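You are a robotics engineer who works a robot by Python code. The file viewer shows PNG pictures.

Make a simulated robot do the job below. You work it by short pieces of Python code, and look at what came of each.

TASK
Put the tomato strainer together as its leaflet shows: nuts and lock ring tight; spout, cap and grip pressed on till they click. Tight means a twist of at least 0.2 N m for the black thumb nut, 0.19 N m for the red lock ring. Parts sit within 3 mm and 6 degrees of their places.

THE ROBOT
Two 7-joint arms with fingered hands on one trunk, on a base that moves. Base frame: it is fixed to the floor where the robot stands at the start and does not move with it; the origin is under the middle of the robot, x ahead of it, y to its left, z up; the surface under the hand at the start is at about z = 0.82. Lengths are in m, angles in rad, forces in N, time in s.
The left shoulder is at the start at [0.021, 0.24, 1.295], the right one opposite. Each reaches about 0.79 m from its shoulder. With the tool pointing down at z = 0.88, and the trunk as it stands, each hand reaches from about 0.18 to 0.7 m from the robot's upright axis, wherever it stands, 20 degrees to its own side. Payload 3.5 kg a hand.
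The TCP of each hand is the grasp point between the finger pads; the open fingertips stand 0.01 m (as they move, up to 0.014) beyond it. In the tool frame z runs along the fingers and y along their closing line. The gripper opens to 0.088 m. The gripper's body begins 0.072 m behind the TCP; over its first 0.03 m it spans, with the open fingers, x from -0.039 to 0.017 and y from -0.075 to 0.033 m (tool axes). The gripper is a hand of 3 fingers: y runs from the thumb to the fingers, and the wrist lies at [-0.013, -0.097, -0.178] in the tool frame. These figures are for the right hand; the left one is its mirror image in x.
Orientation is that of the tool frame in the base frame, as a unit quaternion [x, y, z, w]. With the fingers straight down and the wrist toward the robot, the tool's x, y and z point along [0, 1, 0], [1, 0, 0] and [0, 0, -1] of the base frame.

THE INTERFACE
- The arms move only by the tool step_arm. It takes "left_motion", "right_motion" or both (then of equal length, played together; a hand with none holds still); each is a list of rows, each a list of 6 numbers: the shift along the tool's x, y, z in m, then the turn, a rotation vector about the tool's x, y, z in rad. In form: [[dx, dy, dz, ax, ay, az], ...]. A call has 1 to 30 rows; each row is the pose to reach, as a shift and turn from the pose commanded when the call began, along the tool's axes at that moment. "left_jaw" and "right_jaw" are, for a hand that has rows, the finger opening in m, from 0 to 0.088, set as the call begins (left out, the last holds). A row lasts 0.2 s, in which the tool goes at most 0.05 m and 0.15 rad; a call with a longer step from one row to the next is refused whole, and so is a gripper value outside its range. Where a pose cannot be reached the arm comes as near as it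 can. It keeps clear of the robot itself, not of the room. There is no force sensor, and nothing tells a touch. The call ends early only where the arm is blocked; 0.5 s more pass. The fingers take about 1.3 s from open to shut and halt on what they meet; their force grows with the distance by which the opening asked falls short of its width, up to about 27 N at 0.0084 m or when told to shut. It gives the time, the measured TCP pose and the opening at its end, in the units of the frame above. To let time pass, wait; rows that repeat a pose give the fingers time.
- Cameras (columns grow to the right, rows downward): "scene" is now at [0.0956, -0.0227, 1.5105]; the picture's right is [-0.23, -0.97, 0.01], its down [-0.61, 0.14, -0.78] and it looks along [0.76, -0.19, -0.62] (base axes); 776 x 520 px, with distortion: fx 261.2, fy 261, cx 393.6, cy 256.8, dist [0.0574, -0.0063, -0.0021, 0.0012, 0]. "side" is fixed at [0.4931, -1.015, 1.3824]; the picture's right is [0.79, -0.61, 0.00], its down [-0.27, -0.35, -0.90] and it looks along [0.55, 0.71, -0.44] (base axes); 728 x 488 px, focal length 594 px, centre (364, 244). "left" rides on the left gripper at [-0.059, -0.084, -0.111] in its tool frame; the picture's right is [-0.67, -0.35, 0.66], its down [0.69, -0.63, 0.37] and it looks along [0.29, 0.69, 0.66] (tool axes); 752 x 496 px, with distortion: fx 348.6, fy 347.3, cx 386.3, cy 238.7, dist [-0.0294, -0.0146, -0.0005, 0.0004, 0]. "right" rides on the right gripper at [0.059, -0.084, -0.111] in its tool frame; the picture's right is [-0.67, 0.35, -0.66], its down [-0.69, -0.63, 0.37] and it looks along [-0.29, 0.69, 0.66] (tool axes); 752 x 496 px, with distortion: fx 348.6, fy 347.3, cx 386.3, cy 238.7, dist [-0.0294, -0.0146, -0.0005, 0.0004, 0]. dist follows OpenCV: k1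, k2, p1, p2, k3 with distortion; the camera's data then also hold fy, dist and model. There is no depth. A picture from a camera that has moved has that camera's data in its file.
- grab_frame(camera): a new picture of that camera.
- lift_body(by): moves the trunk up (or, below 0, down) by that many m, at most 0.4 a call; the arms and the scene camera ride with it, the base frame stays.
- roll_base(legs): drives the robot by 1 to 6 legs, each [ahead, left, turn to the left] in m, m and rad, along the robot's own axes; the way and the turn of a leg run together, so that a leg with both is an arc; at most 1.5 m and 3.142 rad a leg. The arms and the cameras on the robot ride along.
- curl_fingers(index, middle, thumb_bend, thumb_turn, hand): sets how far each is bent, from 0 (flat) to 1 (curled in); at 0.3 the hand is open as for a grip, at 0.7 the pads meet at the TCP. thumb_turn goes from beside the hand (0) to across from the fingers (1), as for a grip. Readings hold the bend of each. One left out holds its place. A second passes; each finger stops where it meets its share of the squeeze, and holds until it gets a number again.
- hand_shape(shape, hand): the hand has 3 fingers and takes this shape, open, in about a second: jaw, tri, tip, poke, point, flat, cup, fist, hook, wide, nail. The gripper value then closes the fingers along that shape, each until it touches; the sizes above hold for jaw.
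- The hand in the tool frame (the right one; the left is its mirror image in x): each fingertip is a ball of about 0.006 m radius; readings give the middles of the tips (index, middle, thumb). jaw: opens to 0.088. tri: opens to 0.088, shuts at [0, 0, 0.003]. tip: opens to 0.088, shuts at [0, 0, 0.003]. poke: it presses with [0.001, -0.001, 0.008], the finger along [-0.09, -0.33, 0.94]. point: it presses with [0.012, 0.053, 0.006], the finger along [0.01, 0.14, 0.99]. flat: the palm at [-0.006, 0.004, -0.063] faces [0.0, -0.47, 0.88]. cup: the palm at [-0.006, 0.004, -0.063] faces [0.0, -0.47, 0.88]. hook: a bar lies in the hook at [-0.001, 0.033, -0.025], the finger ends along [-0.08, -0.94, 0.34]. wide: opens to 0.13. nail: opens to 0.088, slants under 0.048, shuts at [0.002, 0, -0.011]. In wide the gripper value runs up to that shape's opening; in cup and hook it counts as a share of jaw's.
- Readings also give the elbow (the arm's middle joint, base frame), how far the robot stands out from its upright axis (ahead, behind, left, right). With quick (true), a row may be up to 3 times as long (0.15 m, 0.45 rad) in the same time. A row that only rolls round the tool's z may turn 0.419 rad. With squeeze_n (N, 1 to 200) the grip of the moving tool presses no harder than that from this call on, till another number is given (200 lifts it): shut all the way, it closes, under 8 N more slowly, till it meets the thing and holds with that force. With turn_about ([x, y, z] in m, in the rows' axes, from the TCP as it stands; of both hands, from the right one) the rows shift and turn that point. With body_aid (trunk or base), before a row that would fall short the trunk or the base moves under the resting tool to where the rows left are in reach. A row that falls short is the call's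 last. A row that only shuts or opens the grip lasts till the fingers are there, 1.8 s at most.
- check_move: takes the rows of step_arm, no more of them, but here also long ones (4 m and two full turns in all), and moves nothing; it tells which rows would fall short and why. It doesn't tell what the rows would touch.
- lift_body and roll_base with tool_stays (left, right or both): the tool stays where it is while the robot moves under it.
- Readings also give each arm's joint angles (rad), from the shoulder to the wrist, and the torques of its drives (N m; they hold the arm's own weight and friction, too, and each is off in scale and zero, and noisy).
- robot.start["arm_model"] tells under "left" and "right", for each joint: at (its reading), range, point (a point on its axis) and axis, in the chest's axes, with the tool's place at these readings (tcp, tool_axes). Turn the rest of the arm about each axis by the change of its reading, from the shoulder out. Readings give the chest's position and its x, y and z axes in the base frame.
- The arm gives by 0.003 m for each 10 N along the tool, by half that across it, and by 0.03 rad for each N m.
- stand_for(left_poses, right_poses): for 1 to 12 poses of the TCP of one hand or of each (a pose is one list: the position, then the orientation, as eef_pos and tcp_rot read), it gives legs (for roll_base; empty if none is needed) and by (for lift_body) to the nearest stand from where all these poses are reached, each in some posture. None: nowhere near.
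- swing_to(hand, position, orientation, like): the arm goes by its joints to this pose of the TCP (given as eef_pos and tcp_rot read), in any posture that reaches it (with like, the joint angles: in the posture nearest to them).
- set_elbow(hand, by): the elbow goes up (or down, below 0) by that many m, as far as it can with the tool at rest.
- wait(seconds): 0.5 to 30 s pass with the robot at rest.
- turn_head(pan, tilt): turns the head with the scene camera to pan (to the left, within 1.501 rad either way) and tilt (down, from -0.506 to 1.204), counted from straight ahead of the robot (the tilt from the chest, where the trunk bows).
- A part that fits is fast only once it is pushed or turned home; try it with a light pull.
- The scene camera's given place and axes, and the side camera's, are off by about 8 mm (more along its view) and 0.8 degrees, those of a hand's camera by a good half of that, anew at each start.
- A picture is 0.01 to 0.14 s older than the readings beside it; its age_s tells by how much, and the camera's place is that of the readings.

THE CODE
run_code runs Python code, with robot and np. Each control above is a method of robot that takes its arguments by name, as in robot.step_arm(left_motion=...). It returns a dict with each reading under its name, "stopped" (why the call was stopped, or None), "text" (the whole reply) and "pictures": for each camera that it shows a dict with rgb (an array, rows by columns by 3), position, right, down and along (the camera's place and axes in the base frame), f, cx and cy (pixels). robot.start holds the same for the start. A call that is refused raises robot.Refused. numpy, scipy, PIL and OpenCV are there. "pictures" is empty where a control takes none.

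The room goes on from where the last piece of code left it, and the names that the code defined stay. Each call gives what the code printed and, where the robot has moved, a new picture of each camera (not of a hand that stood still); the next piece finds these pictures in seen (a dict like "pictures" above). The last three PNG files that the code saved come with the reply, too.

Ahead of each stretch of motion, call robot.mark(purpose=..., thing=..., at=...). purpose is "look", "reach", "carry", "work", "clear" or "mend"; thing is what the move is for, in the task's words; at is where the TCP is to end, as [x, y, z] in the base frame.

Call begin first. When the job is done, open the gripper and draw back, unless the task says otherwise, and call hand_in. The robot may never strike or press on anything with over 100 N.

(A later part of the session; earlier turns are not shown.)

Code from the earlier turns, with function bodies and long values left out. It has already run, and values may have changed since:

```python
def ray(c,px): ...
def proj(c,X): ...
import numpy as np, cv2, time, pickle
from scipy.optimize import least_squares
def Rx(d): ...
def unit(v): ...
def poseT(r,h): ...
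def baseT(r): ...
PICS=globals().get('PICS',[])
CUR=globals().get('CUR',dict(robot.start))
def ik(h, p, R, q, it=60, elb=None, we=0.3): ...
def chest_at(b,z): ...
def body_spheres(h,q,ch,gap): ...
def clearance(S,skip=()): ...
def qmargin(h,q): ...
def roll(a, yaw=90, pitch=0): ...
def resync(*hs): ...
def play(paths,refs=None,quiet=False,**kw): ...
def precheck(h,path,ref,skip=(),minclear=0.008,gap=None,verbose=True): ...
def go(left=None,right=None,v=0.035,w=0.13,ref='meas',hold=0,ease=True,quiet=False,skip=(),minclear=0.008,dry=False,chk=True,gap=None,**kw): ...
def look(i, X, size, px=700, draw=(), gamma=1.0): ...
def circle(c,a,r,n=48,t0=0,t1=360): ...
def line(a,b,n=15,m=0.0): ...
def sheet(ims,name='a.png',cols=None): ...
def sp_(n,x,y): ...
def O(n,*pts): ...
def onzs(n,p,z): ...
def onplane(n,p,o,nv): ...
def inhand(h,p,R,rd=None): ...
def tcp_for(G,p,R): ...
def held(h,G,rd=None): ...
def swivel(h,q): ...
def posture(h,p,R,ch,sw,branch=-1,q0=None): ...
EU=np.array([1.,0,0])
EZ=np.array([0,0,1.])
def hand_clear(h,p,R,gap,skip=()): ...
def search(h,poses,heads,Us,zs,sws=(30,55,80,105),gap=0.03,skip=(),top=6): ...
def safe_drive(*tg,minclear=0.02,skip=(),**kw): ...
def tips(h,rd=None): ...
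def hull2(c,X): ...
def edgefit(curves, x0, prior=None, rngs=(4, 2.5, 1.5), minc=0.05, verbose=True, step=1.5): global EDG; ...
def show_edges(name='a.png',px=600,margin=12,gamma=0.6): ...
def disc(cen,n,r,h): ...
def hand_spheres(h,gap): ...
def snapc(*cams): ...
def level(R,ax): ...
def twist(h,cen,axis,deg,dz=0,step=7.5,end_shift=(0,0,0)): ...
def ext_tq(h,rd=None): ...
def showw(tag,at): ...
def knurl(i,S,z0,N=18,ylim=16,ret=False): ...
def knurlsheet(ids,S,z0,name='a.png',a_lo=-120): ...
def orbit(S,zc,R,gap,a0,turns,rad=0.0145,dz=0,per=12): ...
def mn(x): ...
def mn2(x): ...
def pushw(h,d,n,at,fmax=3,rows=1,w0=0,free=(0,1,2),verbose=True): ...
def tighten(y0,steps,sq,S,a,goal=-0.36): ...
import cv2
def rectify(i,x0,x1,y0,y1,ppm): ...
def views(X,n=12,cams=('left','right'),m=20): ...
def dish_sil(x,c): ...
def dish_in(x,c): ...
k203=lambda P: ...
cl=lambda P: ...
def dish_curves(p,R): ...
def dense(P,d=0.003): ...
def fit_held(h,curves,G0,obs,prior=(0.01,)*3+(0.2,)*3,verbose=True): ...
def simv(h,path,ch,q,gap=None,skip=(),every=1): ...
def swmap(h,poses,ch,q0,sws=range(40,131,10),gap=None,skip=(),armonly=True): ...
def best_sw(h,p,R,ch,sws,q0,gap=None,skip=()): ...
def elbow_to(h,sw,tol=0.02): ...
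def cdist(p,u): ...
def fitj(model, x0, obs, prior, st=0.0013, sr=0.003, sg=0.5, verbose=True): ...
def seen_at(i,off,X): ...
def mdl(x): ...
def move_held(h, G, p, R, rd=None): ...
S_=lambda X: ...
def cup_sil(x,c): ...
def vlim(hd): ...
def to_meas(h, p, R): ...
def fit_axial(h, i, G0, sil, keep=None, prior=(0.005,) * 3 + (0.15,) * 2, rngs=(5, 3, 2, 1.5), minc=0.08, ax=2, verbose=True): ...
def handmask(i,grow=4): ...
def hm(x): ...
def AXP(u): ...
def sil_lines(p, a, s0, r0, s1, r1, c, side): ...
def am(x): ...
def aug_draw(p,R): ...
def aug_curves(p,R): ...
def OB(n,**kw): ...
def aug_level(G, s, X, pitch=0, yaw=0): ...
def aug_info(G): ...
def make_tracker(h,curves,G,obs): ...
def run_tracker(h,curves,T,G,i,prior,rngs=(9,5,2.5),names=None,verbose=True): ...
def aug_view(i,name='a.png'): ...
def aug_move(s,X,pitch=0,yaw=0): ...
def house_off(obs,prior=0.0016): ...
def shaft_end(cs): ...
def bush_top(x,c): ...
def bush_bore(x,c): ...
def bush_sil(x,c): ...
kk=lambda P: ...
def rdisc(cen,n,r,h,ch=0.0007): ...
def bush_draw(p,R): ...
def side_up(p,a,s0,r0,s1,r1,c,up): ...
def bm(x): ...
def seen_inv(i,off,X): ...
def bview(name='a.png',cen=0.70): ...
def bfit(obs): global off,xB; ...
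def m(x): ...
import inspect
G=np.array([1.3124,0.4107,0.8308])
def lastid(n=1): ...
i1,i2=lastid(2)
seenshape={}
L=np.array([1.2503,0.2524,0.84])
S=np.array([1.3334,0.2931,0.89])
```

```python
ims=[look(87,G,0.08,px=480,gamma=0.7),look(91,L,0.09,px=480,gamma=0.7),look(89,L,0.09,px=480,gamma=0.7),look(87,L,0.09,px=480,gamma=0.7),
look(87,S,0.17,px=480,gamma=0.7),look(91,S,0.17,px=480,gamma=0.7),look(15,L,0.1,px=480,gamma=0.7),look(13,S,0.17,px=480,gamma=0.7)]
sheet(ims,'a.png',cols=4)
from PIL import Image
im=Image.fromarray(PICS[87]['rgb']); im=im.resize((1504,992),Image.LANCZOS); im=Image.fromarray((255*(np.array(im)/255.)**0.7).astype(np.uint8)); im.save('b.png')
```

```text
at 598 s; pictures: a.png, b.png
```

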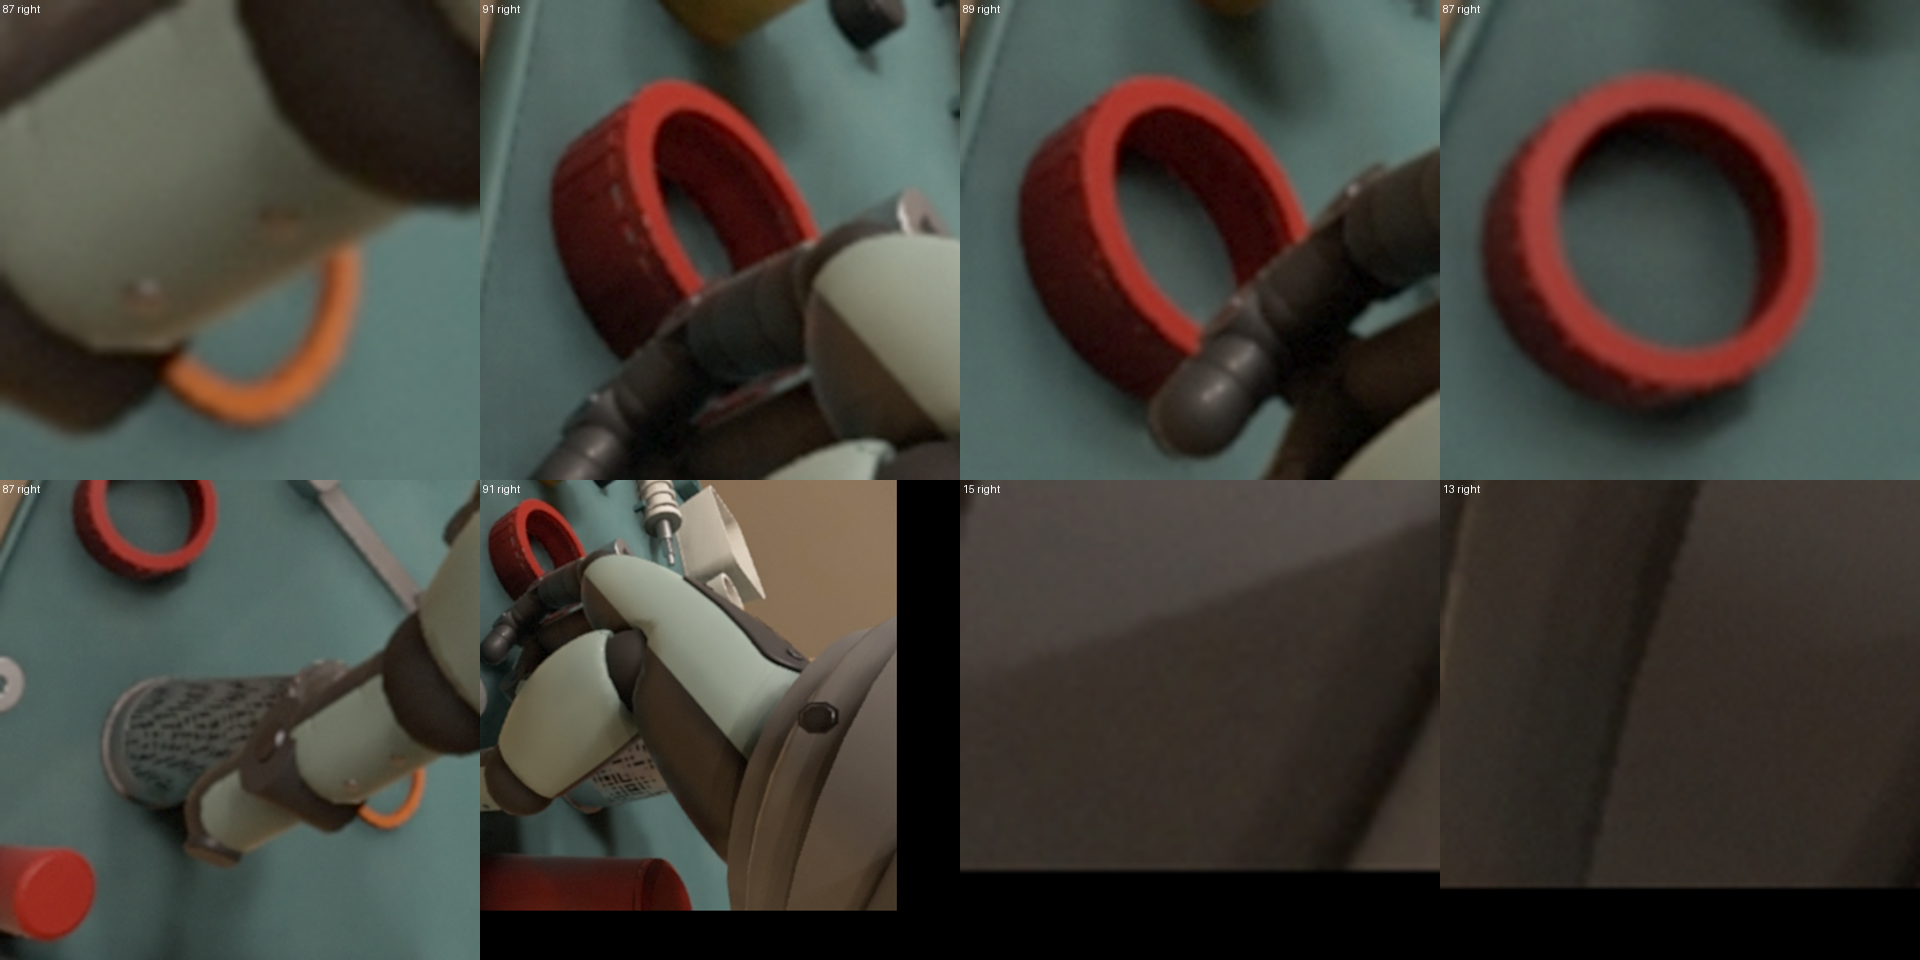

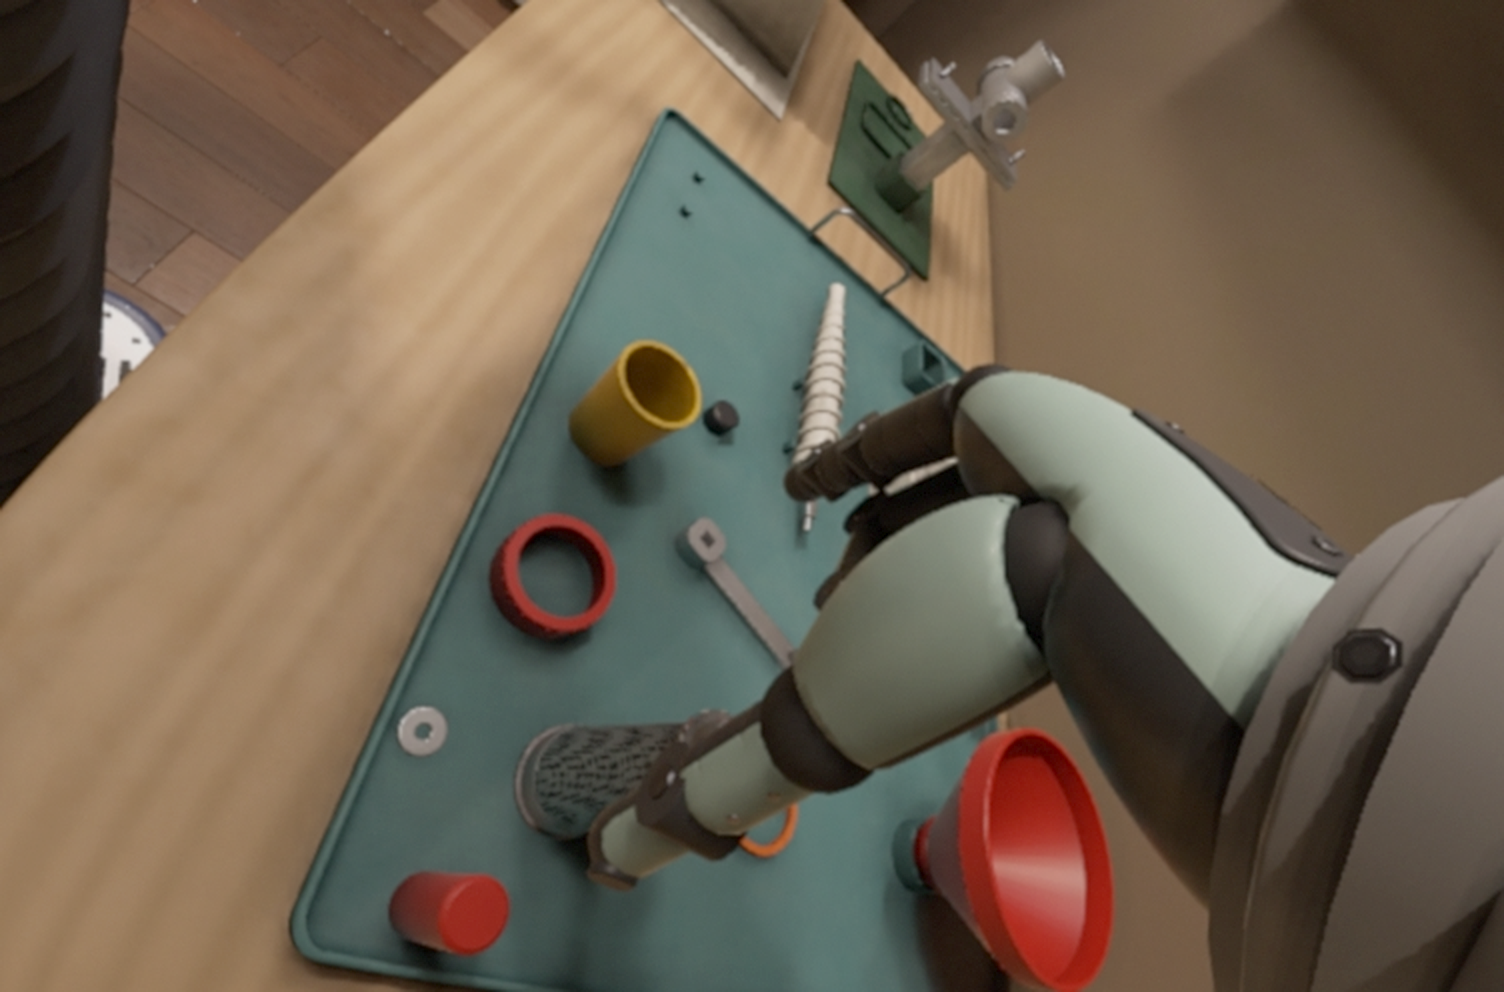

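```python
def tipviews(i,px=380,size=0.04,which=(0,2)):
    rd=PICS[i]['rd']; T=tips('right',rd); p,R=poseT(rd,'right'); out=[]
    for k in which:
        X=T[k]; dr=[line(X,X+R[:,2]*0.009,5), line(X,X+R[:,1]*0.006,5), hull2c(i,X)] if False else []
        out.append(look(i,X,size,px=px,gamma=0.55))
    return out
ims=[]
for i in (87,219,237,89,92,254,23,43): ims+=tipviews(i,px=240*2-5)
sheet(ims,'a.png',cols=4)
```

```text
at 598 s; pictures: a.png
```

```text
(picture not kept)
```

```python
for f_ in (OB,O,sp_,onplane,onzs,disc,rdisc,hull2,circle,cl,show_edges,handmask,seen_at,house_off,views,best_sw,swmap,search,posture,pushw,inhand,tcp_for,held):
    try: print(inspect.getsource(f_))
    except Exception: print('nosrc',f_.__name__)
for i in (89,91,92,93,94,102,106,107,120,123,128):
    rd=PICS[i]['rd']; print(i,PICS[i]['cam'],poseT(rd,'right')[0].round(4),rd['right_finger_gap'],tips('right',rd)[[0,2],2].round(4))
ims=[]
for i in (87,3,16,219,43,254):
    T=tips('right',PICS[i]['rd']); ims.append(look(i,T[2],0.03,px=600,gamma=0.5))
sheet(ims,'a.png',cols=3)
```

```text
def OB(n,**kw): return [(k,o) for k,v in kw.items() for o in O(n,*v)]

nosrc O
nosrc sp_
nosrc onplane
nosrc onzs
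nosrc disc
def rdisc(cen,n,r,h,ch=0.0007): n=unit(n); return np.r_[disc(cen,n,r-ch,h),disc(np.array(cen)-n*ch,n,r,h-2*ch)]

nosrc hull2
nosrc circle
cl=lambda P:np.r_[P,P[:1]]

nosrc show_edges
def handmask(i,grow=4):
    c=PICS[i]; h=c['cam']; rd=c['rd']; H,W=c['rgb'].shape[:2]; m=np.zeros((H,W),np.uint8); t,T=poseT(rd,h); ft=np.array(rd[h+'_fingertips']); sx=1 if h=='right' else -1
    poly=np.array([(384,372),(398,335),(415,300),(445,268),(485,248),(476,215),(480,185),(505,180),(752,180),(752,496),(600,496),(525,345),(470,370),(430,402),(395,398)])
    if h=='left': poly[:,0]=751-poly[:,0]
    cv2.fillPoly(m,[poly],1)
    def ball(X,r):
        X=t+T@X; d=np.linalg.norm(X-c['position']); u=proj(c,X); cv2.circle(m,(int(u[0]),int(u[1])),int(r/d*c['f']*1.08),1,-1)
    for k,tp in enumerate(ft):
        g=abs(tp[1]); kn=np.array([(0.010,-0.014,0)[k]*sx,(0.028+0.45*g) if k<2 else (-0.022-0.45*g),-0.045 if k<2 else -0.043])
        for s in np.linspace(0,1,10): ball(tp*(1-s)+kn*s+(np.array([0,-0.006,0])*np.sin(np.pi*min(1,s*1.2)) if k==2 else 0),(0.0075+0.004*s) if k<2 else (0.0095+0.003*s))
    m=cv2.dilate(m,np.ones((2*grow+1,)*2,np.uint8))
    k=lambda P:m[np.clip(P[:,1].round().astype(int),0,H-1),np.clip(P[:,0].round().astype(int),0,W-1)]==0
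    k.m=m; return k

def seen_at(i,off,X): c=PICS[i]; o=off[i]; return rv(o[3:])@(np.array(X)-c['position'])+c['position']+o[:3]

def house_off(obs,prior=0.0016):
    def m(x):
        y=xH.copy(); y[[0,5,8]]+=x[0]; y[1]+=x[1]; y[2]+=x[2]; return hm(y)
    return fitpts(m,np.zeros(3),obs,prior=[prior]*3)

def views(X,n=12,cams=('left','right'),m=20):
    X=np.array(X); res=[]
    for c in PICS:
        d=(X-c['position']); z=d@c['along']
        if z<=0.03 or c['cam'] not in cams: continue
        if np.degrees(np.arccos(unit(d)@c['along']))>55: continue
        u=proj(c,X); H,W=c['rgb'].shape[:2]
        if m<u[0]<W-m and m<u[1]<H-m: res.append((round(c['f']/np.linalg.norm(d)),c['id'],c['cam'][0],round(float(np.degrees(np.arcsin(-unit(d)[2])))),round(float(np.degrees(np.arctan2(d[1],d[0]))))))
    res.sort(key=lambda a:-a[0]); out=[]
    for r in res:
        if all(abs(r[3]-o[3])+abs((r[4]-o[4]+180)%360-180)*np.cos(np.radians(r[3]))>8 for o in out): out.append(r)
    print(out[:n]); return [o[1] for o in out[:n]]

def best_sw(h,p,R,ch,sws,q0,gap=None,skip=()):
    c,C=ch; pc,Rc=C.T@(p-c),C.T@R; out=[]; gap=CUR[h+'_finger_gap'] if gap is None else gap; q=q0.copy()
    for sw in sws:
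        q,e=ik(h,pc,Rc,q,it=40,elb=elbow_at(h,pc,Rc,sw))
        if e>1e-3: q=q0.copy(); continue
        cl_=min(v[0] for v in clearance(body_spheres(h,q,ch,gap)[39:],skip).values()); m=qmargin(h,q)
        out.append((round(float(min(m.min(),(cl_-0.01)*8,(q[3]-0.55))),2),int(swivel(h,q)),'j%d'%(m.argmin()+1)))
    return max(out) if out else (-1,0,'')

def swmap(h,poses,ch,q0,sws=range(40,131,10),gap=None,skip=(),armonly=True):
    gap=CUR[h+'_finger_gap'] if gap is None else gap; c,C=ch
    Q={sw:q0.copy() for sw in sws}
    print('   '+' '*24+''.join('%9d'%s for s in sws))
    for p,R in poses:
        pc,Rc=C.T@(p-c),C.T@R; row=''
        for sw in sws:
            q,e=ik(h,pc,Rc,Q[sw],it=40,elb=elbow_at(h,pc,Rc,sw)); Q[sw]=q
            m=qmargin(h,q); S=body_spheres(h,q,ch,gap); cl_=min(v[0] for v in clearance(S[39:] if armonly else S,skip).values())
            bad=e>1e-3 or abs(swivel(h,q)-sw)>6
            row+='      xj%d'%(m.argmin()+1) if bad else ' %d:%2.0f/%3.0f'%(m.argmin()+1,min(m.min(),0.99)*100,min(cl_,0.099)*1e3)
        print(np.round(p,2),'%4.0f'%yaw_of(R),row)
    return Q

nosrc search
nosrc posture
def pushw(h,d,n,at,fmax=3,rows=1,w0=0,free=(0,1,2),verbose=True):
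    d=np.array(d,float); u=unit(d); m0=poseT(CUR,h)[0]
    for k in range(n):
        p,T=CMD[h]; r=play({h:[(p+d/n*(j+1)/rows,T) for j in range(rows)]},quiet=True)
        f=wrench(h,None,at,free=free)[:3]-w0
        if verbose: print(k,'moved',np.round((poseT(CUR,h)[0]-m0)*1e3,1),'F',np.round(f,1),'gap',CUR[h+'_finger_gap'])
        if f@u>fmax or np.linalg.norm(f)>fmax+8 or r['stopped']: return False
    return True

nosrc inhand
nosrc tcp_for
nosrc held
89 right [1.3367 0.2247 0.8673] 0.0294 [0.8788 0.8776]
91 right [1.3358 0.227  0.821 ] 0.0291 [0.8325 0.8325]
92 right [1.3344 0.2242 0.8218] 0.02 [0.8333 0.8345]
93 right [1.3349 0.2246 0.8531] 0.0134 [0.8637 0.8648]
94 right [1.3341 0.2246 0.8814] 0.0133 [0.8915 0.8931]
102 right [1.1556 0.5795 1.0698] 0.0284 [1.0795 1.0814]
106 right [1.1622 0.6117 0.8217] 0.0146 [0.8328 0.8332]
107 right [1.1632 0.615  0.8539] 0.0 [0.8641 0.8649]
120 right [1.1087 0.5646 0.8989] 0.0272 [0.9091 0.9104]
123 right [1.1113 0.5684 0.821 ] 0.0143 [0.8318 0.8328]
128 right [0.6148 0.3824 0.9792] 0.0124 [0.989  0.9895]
at 598 s; pictures: a.png
```

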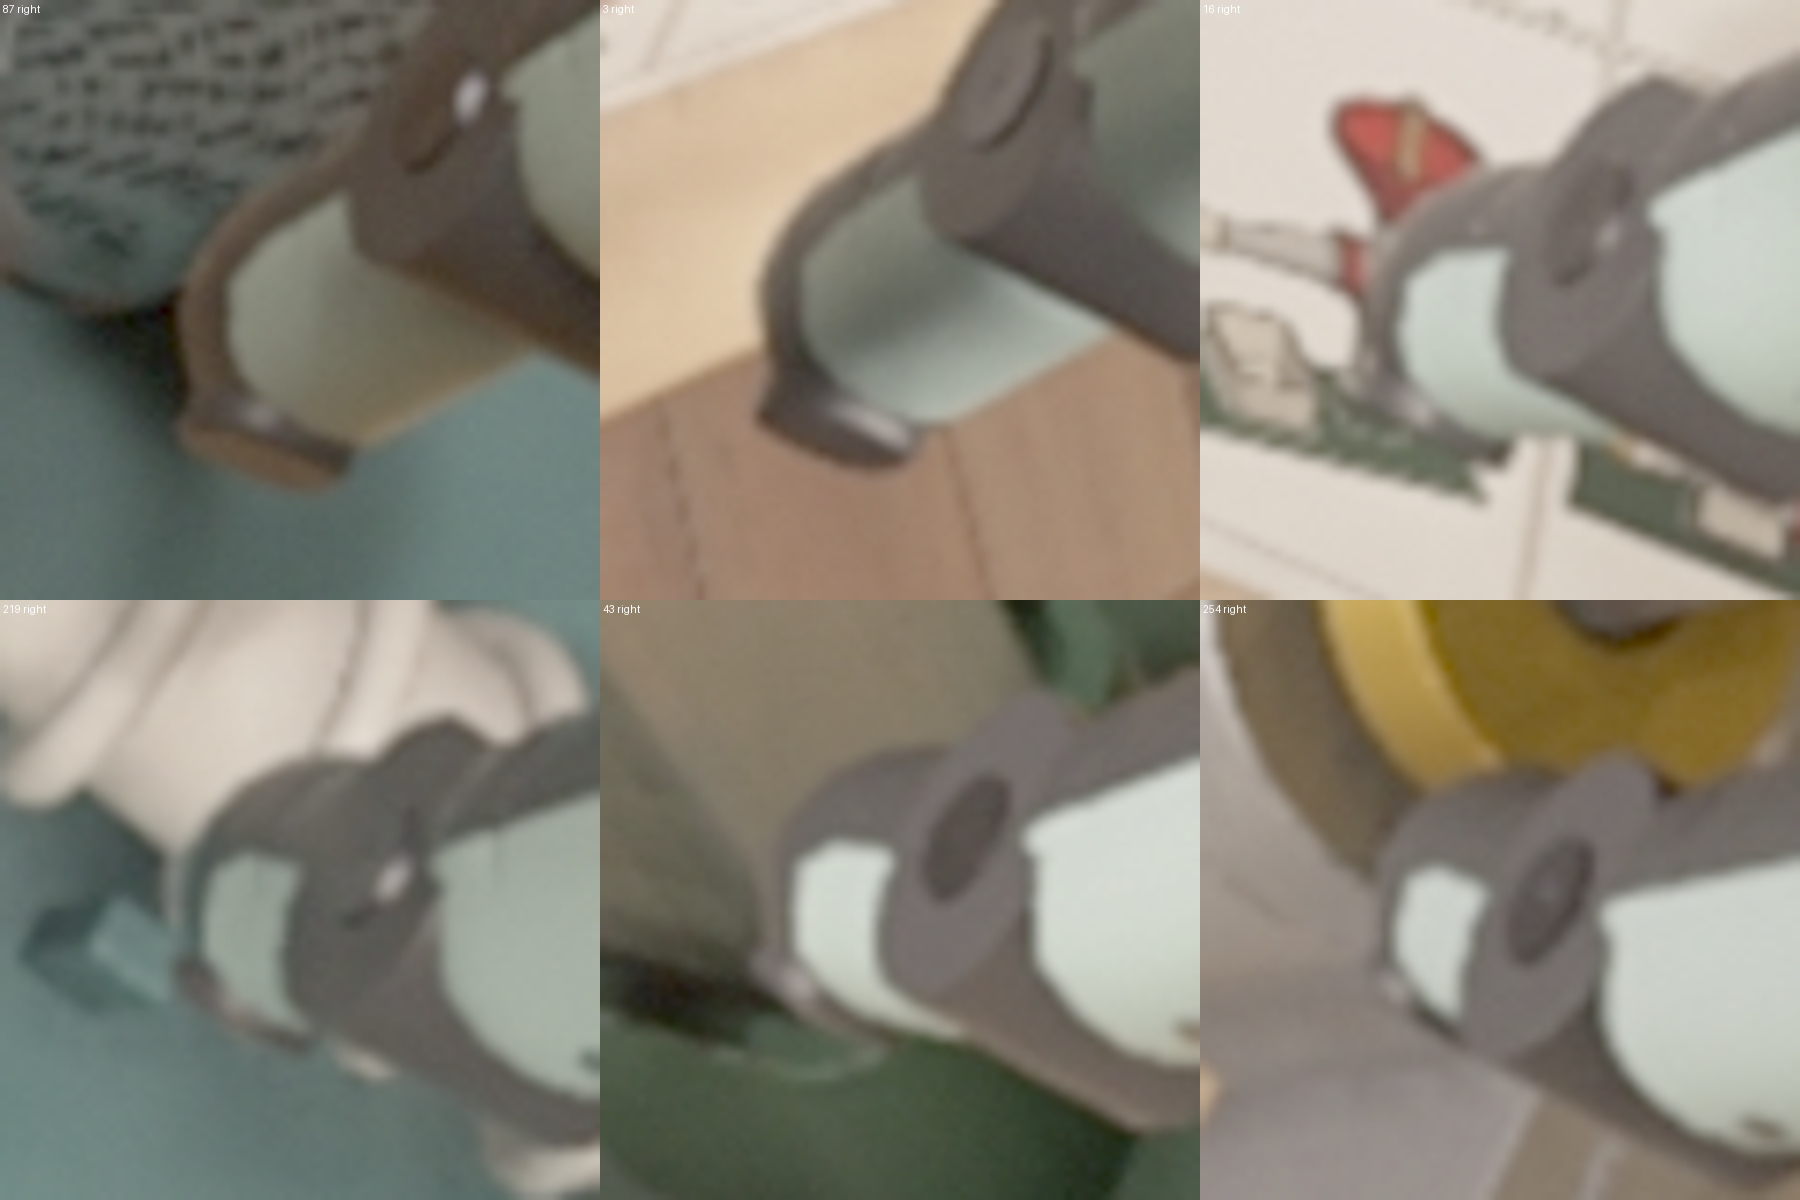

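```python
for pts in ([(178,430),(262,478),(345,478)],[(757,415),(835,460),(915,462)],[(175,975),(245,1025),(308,1048)],[(752,965),(815,1020),(885,1055)]):
    ob=O('a',*pts); i=ob[0][0]; rd=PICS[i]['rd']; t,T=poseT(rd,'right'); tp=np.array(rd['right_fingertips'][2]); c=PICS[i]
    out=[]
    for (i,u),xo in zip(ob,(0.0045,0,-0.0045)):
        d=T.T@ray(c,u); o=T.T@(c['position']-t); s=(tp[0]+xo-o[0])/d[0]; out.append(((o+s*d-tp)*1e3).round(1).tolist())
    print(i,rd['right_finger_gap'],out)
sheet([look(215,G,0.065,px=800,gamma=0.7),look(94,G,0.065,px=800,gamma=0.7)],'b.png')
```

```text
87 0.0881 [[4.5, -8.7, -3.4], [0.0, -8.6, -4.4], [-4.5, -6.3, -3.5]]
3 0.0876 [[4.5, -8.0, -0.2], [0.0, -7.8, -0.7], [-4.5, -5.6, 0.2]]
219 0.0568 [[4.5, -6.9, -0.6], [0.0, -6.7, -0.7], [-4.5, -5.2, 0.9]]
43 0.0605 [[4.5, -5.9, 2.5], [-0.0, -6.1, 2.6], [-4.5, -5.4, 2.9]]
at 598 s; pictures: b.png
```

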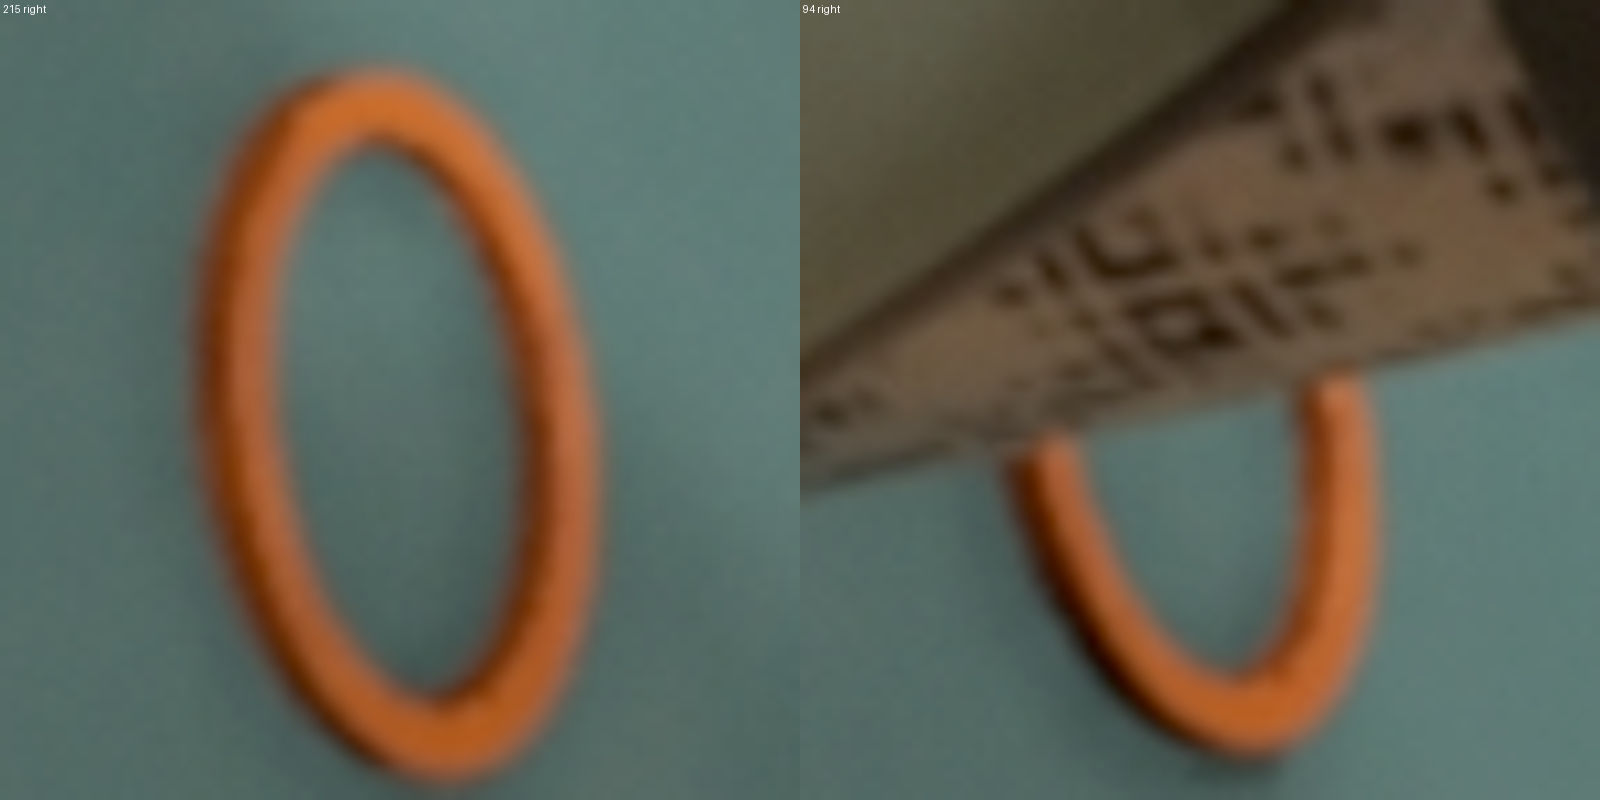

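```python
from scipy.spatial import ConvexHull
def ring_outer(cen,n,ro,h,c):   # cen = centre of the face on the +n side
    return hull2(c,disc(cen,n,ro,h))
def poly_clip(P,Q):
    ok,X=cv2.intersectConvexConvex(P.astype(np.float32),Q.astype(np.float32)); return X[:,0,:].astype(float) if X is not None and len(X)>2 else P
def ring_inner(cen,n,ri,h,c):
    n=unit(n); A=proj(c,circle(cen,n,ri,72)); B=proj(c,circle(np.array(cen)-n*h,n,ri,72))
    A=A[ConvexHull(A).vertices]; B=B[ConvexHull(B).vertices]; return poly_clip(A,B)
print(type(hull2(PICS[215],disc(G,EZ,0.025,0.004))), hull2(PICS[215],disc(G,EZ,0.025,0.004)).shape)
def orange(c):
    a=c['rgb'].astype(float); return (a[...,0]-0.5*(a[...,1]+a[...,2]))
k94=lambda P: np.array([ (p[1]-O('b',(1010,470))[0][1][1])-(p[0]-O('b',(1010,470))[0][1][0])*(-0.22)>3 for p in P])
def gcur(i,keep=None):
    return [(i,lambda x,c:ring_outer([x[0],x[1],0.8262+x[4]],EZ,x[2],x[4],c),keep),(i,lambda x,c:ring_inner([x[0],x[1],0.8262+x[4]],EZ,x[3],x[4],c),keep)]
xg=edgefit(gcur(215),np.array([1.3124,0.4107,0.025,0.0202,0.003]),prior=[0.005,0.005,0.003,0.003,0.003],rngs=(5,3,2,1.5))
show_edges('a.png',px=800)
xg2=edgefit(gcur(94,k94),xg,prior=[0.005,0.005,0.0003,0.0003,0.003],rngs=(5,3,2,1.5))
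show_edges('c.png',px=800)
```

```text
<class 'numpy.ndarray'> (42, 2)
edgefit [1.3138 0.4129 0.024  0.0218 0.0017] sd [0.08 0.08 0.09 0.07 0.09] n [88, 80] med [0.17, 0.15]
edgefit [ 1.3133  0.4162  0.0222  0.022  -0.0001] sd [0.18 0.1  0.19 0.11 0.15] n [38, 36] med [0.3, 0.19]
at 598 s; pictures: a.png, c.png
```

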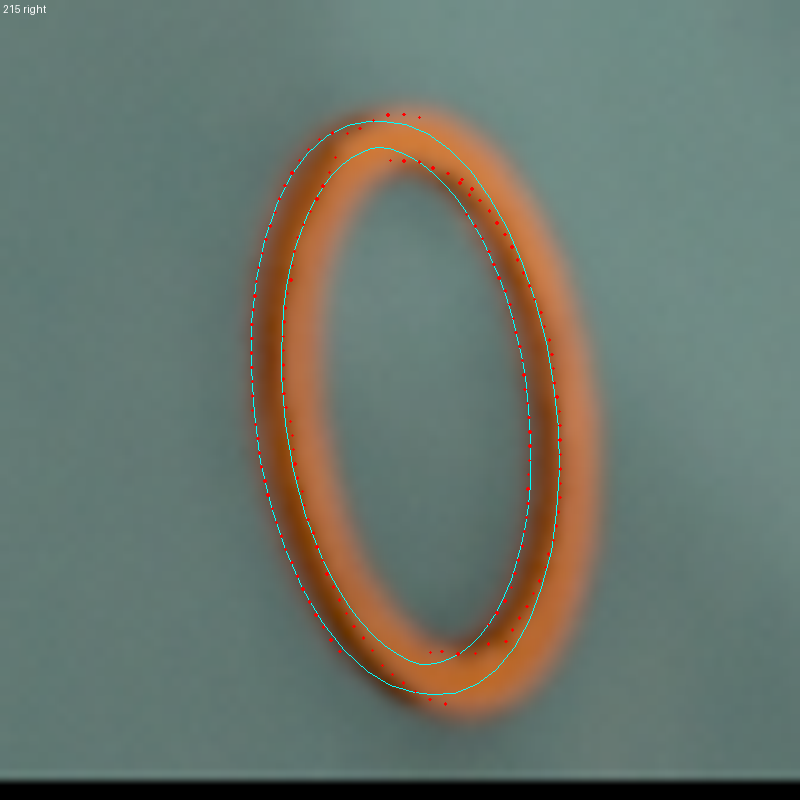

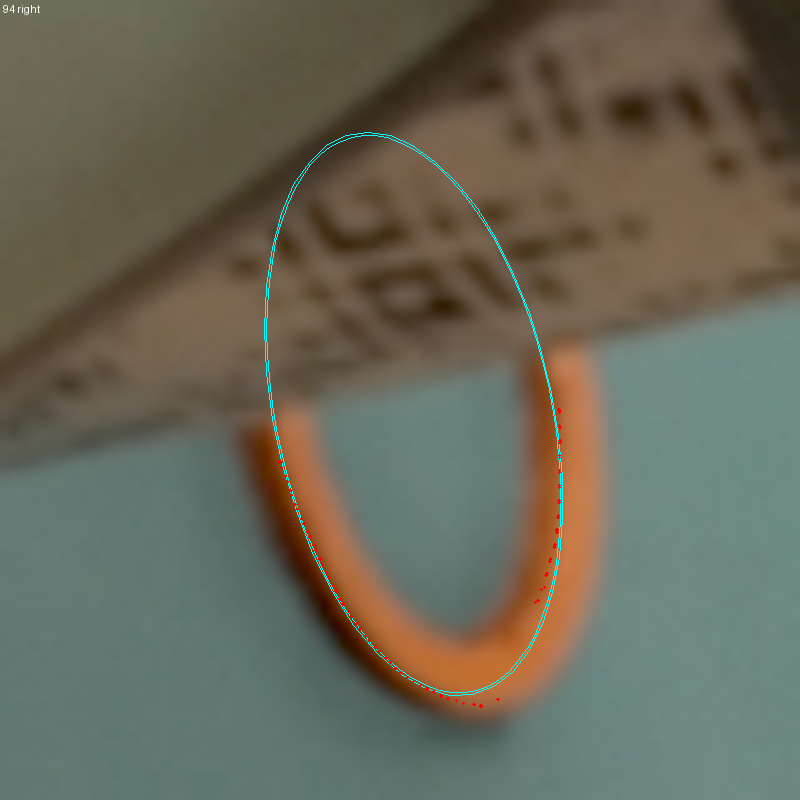

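```python
def contours(i,feat,thr,X,size,up=4,minlen=30):
    c=PICS[i]; u=proj(c,np.array(X)); r=int(size/2/np.linalg.norm(np.array(X)-c['position'])*c['f']*1.25); H,W=c['rgb'].shape[:2]
    x0,x1,y0,y1=max(0,int(u[0])-r),min(W,int(u[0])+r),max(0,int(u[1])-r),min(H,int(u[1])+r)
    F=feat(c['rgb'][y0:y1,x0:x1].astype(float)).astype(np.float32); F=cv2.resize(F,None,fx=up,fy=up,interpolation=cv2.INTER_CUBIC)
    cs,hi=cv2.findContours((F>thr).astype(np.uint8),cv2.RETR_CCOMP,cv2.CHAIN_APPROX_NONE)
    out=[]
    for k,q in enumerate(cs):
        if len(q)<minlen: continue
        q=q[:,0,:].astype(float); ok=(q[:,0]>1)&(q[:,1]>1)&(q[:,0]<F.shape[1]-2)&(q[:,1]<F.shape[0]-2)
        out.append(((q[ok]+0.5)/up-0.5+[x0,y0])[::3])
    return out
f_or=lambda a:(a[...,0]-a[...,1])/(a[...,0]+a[...,1]+8)
def pdist(P,U):
    A=P; B=np.roll(P,-1,0); d=B-A; L=(d**2).sum(1)+1e-12
    t=np.clip(((U[:,None]-A[None])*d[None]).sum(2)/L,0,1); Q=A[None]+t[...,None]*d[None]; D=np.linalg.norm(U[:,None]-Q,axis=2); k=D.argmin(1)
    s=np.sign(np.cross(d[k],U-A[k])) if False else np.sign(d[k,0]*(U-A[k])[:,1]-d[k,1]*(U-A[k])[:,0]); ar=np.sign((A[:,0]*B[:,1]-A[:,1]*B[:,0]).sum())
    return -s*ar*D.min(1)
LASTC={}
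def cfit(items,x0,prior,scale=0.6,verbose=True,gate=(8,4,2.5)):
    # items: (pic, points, [f(x,c)->polygon]); each point goes to the nearest polygon
    x0=np.array(x0,float); x=x0.copy()
    for g_ in gate:
        sel=[]
        for i,U,fs in items:
            D=np.array([np.abs(pdist(f(x,PICS[i]),U)) for f in fs]); k=D.argmin(0); ok=D.min(0)<g_
            sel.append([U[ok&(k==j)] for j in range(len(fs))])
        def res(x):
            r=np.concatenate([pdist(f(x,PICS[i]),S_[j]) for (i,U,fs),S_ in zip(items,sel) for j,f in enumerate(fs) if len(S_[j])]); res.r=r
            r=r/scale; r=np.sign(r)*np.sqrt(2*(np.sqrt(1+r**2)-1))*0.5
            return np.r_[r,(x-x0)/np.array(prior)]
        s=least_squares(res,x,x_scale=1e-3,diff_step=None); x=s.x; res(x)
    sd=np.sqrt(np.diag(np.linalg.pinv(s.jac.T@s.jac)))
    if verbose: print('cfit',np.round(x,4),'sd',np.round(sd*1e3,2),'n',len(res.r),'med %.2f'%np.median(np.abs(res.r)))
    LASTC.update(items=items,sel=sel,x=x); return x
def show_c(name='a.png',px=700,margin=14,gamma=0.7,ret=False):
    from PIL import ImageDraw
    ims=[]
    for (i,U,fs),S_ in zip(LASTC['items'],LASTC['sel']):
        c=PICS[i]; Ps=[f(LASTC['x'],c) for f in fs]; A=np.vstack(Ps); cen=(A.min(0)+A.max(0))/2; r=(A.max(0)-A.min(0)).max()/2+margin; x0,y0=np.floor(cen-r).astype(int); n=int(2*r)+1; s=px/n
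        im=Image.fromarray((255*(c['rgb']/255.)**gamma).astype(np.uint8)).crop((x0,y0,x0+n,y0+n)).resize((px,px),Image.BICUBIC); d=ImageDraw.Draw(im); T=lambda P:[tuple(((p-[x0,y0])+0.5)*s) for p in P]
        for P in Ps: d.line(T(cl(P)),fill=(0,255,255))
        for Q in S_:
            for p in T(Q): d.ellipse([p[0]-1,p[1]-1,p[0]+1,p[1]+1],fill=(255,255,0))
        d.text((3,3),str(i),fill=(255,255,255)); ims.append(im)
    W=Image.new('RGB',(px*len(ims),px))
    for k,im in enumerate(ims): W.paste(im,(k*px,0))
    W.save(name)
gfs=[lambda x,c:ring_outer([x[0],x[1],0.8262+x[4]],EZ,x[2],x[4],c),lambda x,c:ring_inner([x[0],x[1],0.8262+x[4]],EZ,x[3],x[4],c)]
U=np.vstack(contours(215,f_or,0.13,G,0.07))
xg=cfit([(215,U,gfs)],[1.3124,0.4107,0.025,0.0202,0.003],[0.005,0.005,0.003,0.003,0.003]); show_c('a.png',800)
```

```text
cfit [1.3146 0.414  0.0254 0.0204 0.0043] sd [0.11 0.13 0.12 0.12 0.15] n 344 med 0.12
at 598 s; pictures: a.png
```

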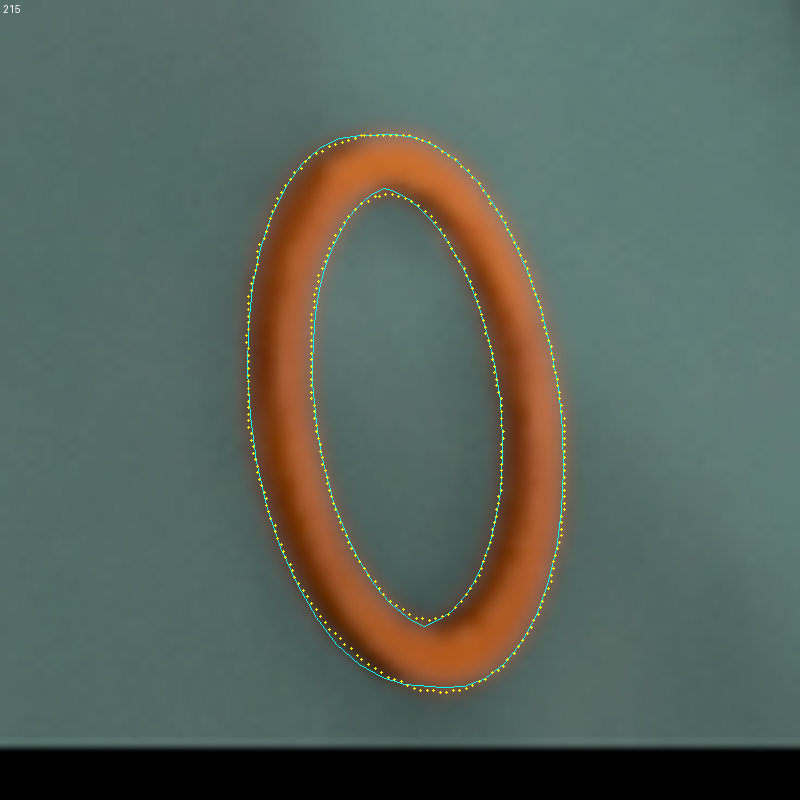

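```python
import time
G=np.array([1.3138,0.413,0.8302])
qn=np.array(CUR['right_joint angles'])
print(robot.start['arm_model']['right'].keys() if isinstance(robot.start['arm_model']['right'],dict) else '')
am_=robot.start['arm_model']['right']
print([ (j.get('range')) for j in (am_['joints'] if 'joints' in am_ else [])] if isinstance(am_,dict) else am_)
print([ (PICS[i]['rd']['right_joint angles'], baseT(PICS[i]['rd']).round(2).tolist(), poseT(PICS[i]['rd'],'right')[0].round(3).tolist()) for i in (215,224,232,237)])
def evalpose(p,R,bU,zc=1.38,gap=0.05,skip=(),sws=range(20,181,15),branch=-1,bV=-0.136,hd=180,h='right'):
    ch=chest_at(np.array([bU,bV,hd]),zc); best=(-9,None,None,None,None)
    for sw in sws:
        try: r=posture(h,p,R,ch,sw,branch)
        except Exception as e: continue
        q=r[0] if isinstance(r,tuple) else r
        if q is None: continue
        c,C=ch; q2,e=ik(h,C.T@(p-c),C.T@R,q,it=5)
        if e>1e-3: continue
        m=qmargin(h,q2); cl_=clearance(body_spheres(h,q2,ch,gap)[39:],skip); k=min(cl_,key=lambda k:cl_[k][0]); sc_=min(m.min(),(cl_[k][0]-0.01)*8,q2[3]-0.45)
        if sc_>best[0]: best=(sc_,int(swivel(h,q2)),'j%d'%(m.argmin()+1) if sc_==m.min() else (k if sc_!=q2[3]-0.45 else 'str'),q2,None)
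    return best
t0=time.time(); print(posture('right',AXP(0.5),roll(50),chest_at(np.array([0.45,-0.136,180]),1.38),80)); print(time.time()-t0)
```

```text
dict_keys(['at', 'range', 'point', 'axis', 'slides', 'tcp', 'tool_axes'])
[]
[([-0.538, 0.684, -0.293, 2.176, 0.246, -1.587, 1.988], [1.35, -0.14, 180.03], [1.15, 0.247, 0.919]), ([0.086, 0.759, 0.323, 1.81, 1.175, -2.667, 2.218], [0.71, -0.13, 180.03], [0.395, 0.45, 1.103]), ([-0.466, 0.794, 0.262, 1.962, 0.913, -2.086, 2.178], [0.71, -0.13, 180.03], [0.535, 0.449, 0.995]), ([-0.466, 0.813, 0.41, 2.084, 1.134, -2.339, 2.244], [0.71, -0.13, 180.03], [0.534, 0.451, 1.056])]
(array([-0.7709,  0.6251,  0.2856,  1.9444,  0.8339, -2.4627,  1.9358]), np.float64(1.219250961622188e-14))
0.05193209648132324
at 598 s; pictures: none, as the robot has not moved
```

```python
print(np.round(am_['range'],2).tolist())
def Rax(phi,b,flip=False):
    # tool leaning b deg from the vertical toward +U, then turned by phi about the U axis
    R=roll(b,90) if not flip else roll(-b,-90)
    return Rx(phi)@R
for b in (50,):
  for phi in (-45,-30,-15,0,15,30,45):
    row=''
    for bU in (0.3,0.4,0.5,0.6,0.7):
        rs=[evalpose(AXP(u),Rax(phi,b),bU,sws=range(20,181,20)) for u in (0.43,0.575)]
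        row+=' | '+' '.join('%5.2f %3s %-4s'%(r[0],r[1],str(r[2])[:4]) for r in rs)
    print(b,'%4d'%phi,row)
for phi in (-45,-30,-15,0,15,30,45): print(phi, hand_clear('right',AXP(0.575),Rax(phi,50),0.05,skip=('augerT','augerM','hTube','hCollar')), hand_clear('right',AXP(0.43),Rax(phi,50),0.05,skip=('augerT','augerM','hTube','hCollar')))
```

```text
0), 'shaft': (0.22492695164302368, 10)}
15 {'table': (0.15423483929579224, 20), 'wall': (0.1809831980648583, 5), 'wallR': (1.2104167781834643, 10), 'leaflet': (0.016190370349942487, 35), 'tray': (0.26452586055502547, 20), 'handleL': (0.2359281154304983, 20), 'handleR': (0.8303218563150466, 10), 'gbase': (0.14423483929579228, 20), 'socket': (0.11535865976318807, 20), 'spout': (0.5433983127749372, 10), 'screen': (0.7438772909956627, 20), 'grip': (0.8240508441637289, 20), 'ring': (0.6686514038012545, 20), 'hopperA': (0.655004361583262, 10), 'hopperB': (0.6892194029192117, 10), 'pusher': (0.5867699178372788, 10), 'pusherB': (0.5927053908511823, 10), 'cap': (0.5222287884907413, 20), 'pin': (0.6462789266425629, 20), 'postP': (0.02195737583914147, 20), 'postS': (0.03908837941219701, 20), 'hNeck': (0.016097494539526358, 10), 'screenB': (0.7423490076449032, 20), 'fridge': (0.819211011296148, 35), 'hopperM': (0.6661561232846049, 10), 'holder': (0.30609057934517675, 10), 'nutF': (0.03688634713081051, 0), 'nutN': (0.0315035108870117, 20), 'strut': (0.16600170822529853, 36), 'dishA': (0.09543722539884775, 20), 'dishB': (0.09139385568404235, 20), 'dishC0': (0.12915866773075685, 2), 'dishC1': (0.09889681818237014, 36), 'dishC2': (0.09267618496876234, 20), 'dishC3': (0.10415508041865922, 0), 'cup': (0.10459346369889917, 36), 'shaft': (0.08242450884642444, 10)} {'table': (0.15423483929579224, 20), 'wall': (0.1809831980648583, 5), 'wallR':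 (1.3554167781834643, 10), 'leaflet': (0.016190370349942487, 35), 'tray': (0.3924458501138022, 20), 'handleL': (0.3716750103843723, 20), 'handleR': (0.9738579371228475, 10), 'gbase': (0.14423483929579228, 20), 'socket': (0.19275569038711912, 20), 'spout': (0.6846363001192892, 10), 'screen': (0.8872542949743306, 20), 'grip': (0.9658106867602451, 20), 'ring': (0.8078906034652413, 20), 'hopperA': (0.7986891387561562, 10), 'hopperB': (0.8320362928884935, 10), 'pusher': (0.7306776520634523, 10), 'pusherB': (0.7337091618678565, 10), 'cap': (0.6610491742379414, 20), 'pin': (0.7893128048308198, 20), 'postP': (0.1527354430161234, 10), 'postS': (0.1618337434869985, 20), 'hNeck': (0.1527451439140031, 10), 'screenB': (0.8846854376059506, 20), 'fridge': (0.67425330942722, 35), 'hopperM': (0.8094701389726472, 10), 'holder': (0.43801516955955255, 10), 'nutF': (0.1640412934105124, 10), 'nutN': (0.1673741279599573, 20), 'strut': (0.16600170822529853, 36), 'dishA': (0.09931994185830754, 20), 'dishB': (0.09421247130564535, 20), 'dishC0': (0.10811859632297828, 0), 'dishC1': (0.0955696060389048, 20), 'dishC2': (0.1282288954277755, 20), 'dishC3': (0.13911974234013544, 0), 'cup': (0.07636967086569495, 20), 'shaft': (0.22492695164302368, 10)}
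30 {'table': (0.13122861442590544, 36), 'wall': (0.18977391996035525, 0), 'wallR': (1.2104167781834643, 10), 'leaflet': (0.006679001437753074, 35), 'tray': (0.26042026465647616, 20), 'handleL': (0.23280575379763854, 20), 'handleR': (0.8314126692807011, 10), 'gbase': (0.12176765678334049, 36), 'socket': (0.10784792287504127, 20), 'spout': (0.5445934678241416, 20), 'screen': (0.7442240175893404, 20), 'grip': (0.8239029511475375, 20), 'ring': (0.6680065674305748, 20), 'hopperA': (0.6562455379534893, 10), 'hopperB': (0.6908182535475517, 10), 'pusher': (0.587678198661986, 10), 'pusherB': (0.5948767831727033, 10), 'cap': (0.5209543285530558, 20), 'pin': (0.6450258882264177, 20), 'postP': (0.01571093425030613, 20), 'postS': (0.031817011601704935, 20), 'hNeck': (0.013436253296689488, 10), 'screenB': (0.7419375348585203, 20), 'fridge': (0.8190003280507466, 35), 'hopperM': (0.6675689904720815, 10), 'holder': (0.3059892832846331, 20), 'nutF': (0.041884904364800954, 0), 'nutN': (0.032924765668315675, 20), 'strut': (0.14510739325537064, 36), 'dishA': (0.077462057170512, 36), 'dishB': (0.07854140794867842, 36), 'dishC0': (0.1356715146958931, 21), 'dishC1': (0.07571126306599081, 36), 'dishC2': (0.08622155400402327, 20), 'dishC3': (0.10836466139439471, 20), 'cup': (0.08495752381111414, 36), 'shaft': (0.08242450884642447, 10)} {'table': (0.13122861442590544, 36), 'wall': (0.18977391996035525, 0), 'wallR': (1.3554167781834643, 10), 'leaflet': (0.006679001437753074, 35), 'tray': (0.3896664747264768, 20), 'handleL': (0.3696795637905574, 20), 'handleR': (0.9747892066125634, 10), 'gbase': (0.1368866592015472, 20), 'socket': (0.18824533185636577, 20), 'spout': (0.6860500957542918, 10), 'screen': (0.8875470957309575, 20), 'grip': (0.9656855120538437, 20), 'ring': (0.8073614114225487, 20), 'hopperA':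 (0.7997153013296655, 10), 'hopperB': (0.8333667353723687, 10), 'pusher': (0.7314105343382878, 10), 'pusherB': (0.7354709160419028, 10), 'cap': (0.6600423428747741, 20), 'pin': (0.7882851946529043, 20), 'postP': (0.15251953095941798, 20), 'postS': (0.15999537302775152, 20), 'hNeck': (0.15210873459987673, 10), 'screenB': (0.8843421031286092, 20), 'fridge': (0.6740003280507468, 35), 'hopperM': (0.8106405330548093, 10), 'holder': (0.4399261523719766, 20), 'nutF': (0.16621998856386977, 10), 'nutN': (0.16781296427944084, 20), 'strut': (0.14510739325537064, 36), 'dishA': (0.09279138382980473, 20), 'dishB': (0.08733109030277132, 20), 'dishC0': (0.11133195230300601, 20), 'dishC1': (0.08934602589150786, 20), 'dishC2': (0.12364409176480931, 20), 'dishC3': (0.14201641269869683, 20), 'cup': (0.06869811771946874, 20), 'shaft': (0.2249269516430237, 10)}
45 {'table': (0.1081193671704644, 36), 'wall': (0.1935077552481025, 0), 'wallR': (1.2104167781834643, 10), 'leaflet': (0.017648724533100082, 35), 'tray': (0.25705707584135223, 20), 'handleL': (0.23031008767280048, 20), 'handleR': (0.8316039639670203, 20), 'gbase': (0.09816702371116927, 36), 'socket': (0.1015144061819911, 20), 'spout': (0.5429752308087932, 20), 'screen': (0.7449749856480947, 20), 'grip': (0.8243111728451743, 20), 'ring': (0.6680930477674799, 20), 'hopperA': (0.657589728503154, 10), 'hopperB': (0.6924449865543987, 10), 'pusher': (0.5888503260069317, 10), 'pusherB': (0.5970520823984492, 10), 'cap': (0.5204290691905851, 20), 'pin': (0.6440878864155801, 20), 'postP': (0.011085498090365891, 20), 'postS': (0.025391418300745594, 20), 'hNeck': (0.010234567610197032, 10), 'screenB': (0.7420445736550841, 20), 'fridge': (0.8190003280507466, 35), 'hopperM': (0.6690492812533164, 10), 'holder': (0.30243213718013934, 20), 'nutF': (0.0481968168466593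, 0), 'nutN': (0.03651233739010752, 20), 'strut': (0.13032309406708048, 36), 'dishA': (0.055094803280240176, 36), 'dishB': (0.054910851483040576, 36), 'dishC0': (0.12382739711269573, 36), 'dishC1': (0.052348819786986064, 36), 'dishC2': (0.08082691121075952, 21), 'dishC3': (0.10061289900959727, 20), 'cup': (0.06399733508076791, 36), 'shaft': (0.08242450884642445, 10)} {'table': (0.1081193671704644, 36), 'wall': (0.1935077552481025, 0), 'wallR': (1.3554167781834643, 10), 'leaflet': (0.017648724533100082, 35), 'tray': (0.38740693899179385, 20), 'handleL': (0.368095683705189, 20), 'handleR': (0.9755814650904931, 10), 'gbase': (0.11857367181475593, 36), 'socket': (0.18458828401554495, 20), 'spout': (0.6855809130201019, 20), 'screen': (0.8881804246096746, 20), 'grip': (0.966036067341224, 20), 'ring': (0.8074414795650862, 20), 'hopperA': (0.8008297597129415, 10), 'hopperB': (0.8347229240034141, 10), 'pusher': (0.7323571958219531, 10), 'pusherB': (0.7372393682262757, 10), 'cap': (0.6596303953936935, 20), 'pin': (0.7875164263987318, 20), 'postP': (0.15192696267206396, 20), 'postS': (0.15861973977314678, 20), 'hNeck': (0.15139227999320462, 10), 'screenB': (0.8844358632651373, 20), 'fridge': (0.6740003280507468, 35), 'hopperM': (0.8118698852134394, 10), 'holder': (0.4374422816776769, 20), 'nutF': (0.16879218961196768, 10), 'nutN': (0.16885674364193076, 20), 'strut': (0.13032309406708048, 36), 'dishA': (0.08736286678406323, 20), 'dishB': (0.0815685324409807, 20), 'dishC0': (0.10375993121874559, 20), 'dishC1': (0.08480666621633857, 20), 'dishC2': (0.12046187019314353, 20), 'dishC3': (0.13595024086145346, 20), 'cup': (0.062054671691099884, 20), 'shaft': (0.2249269516430237, 10)}
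at 598 s; pictures: none, as the robot has not moved
```

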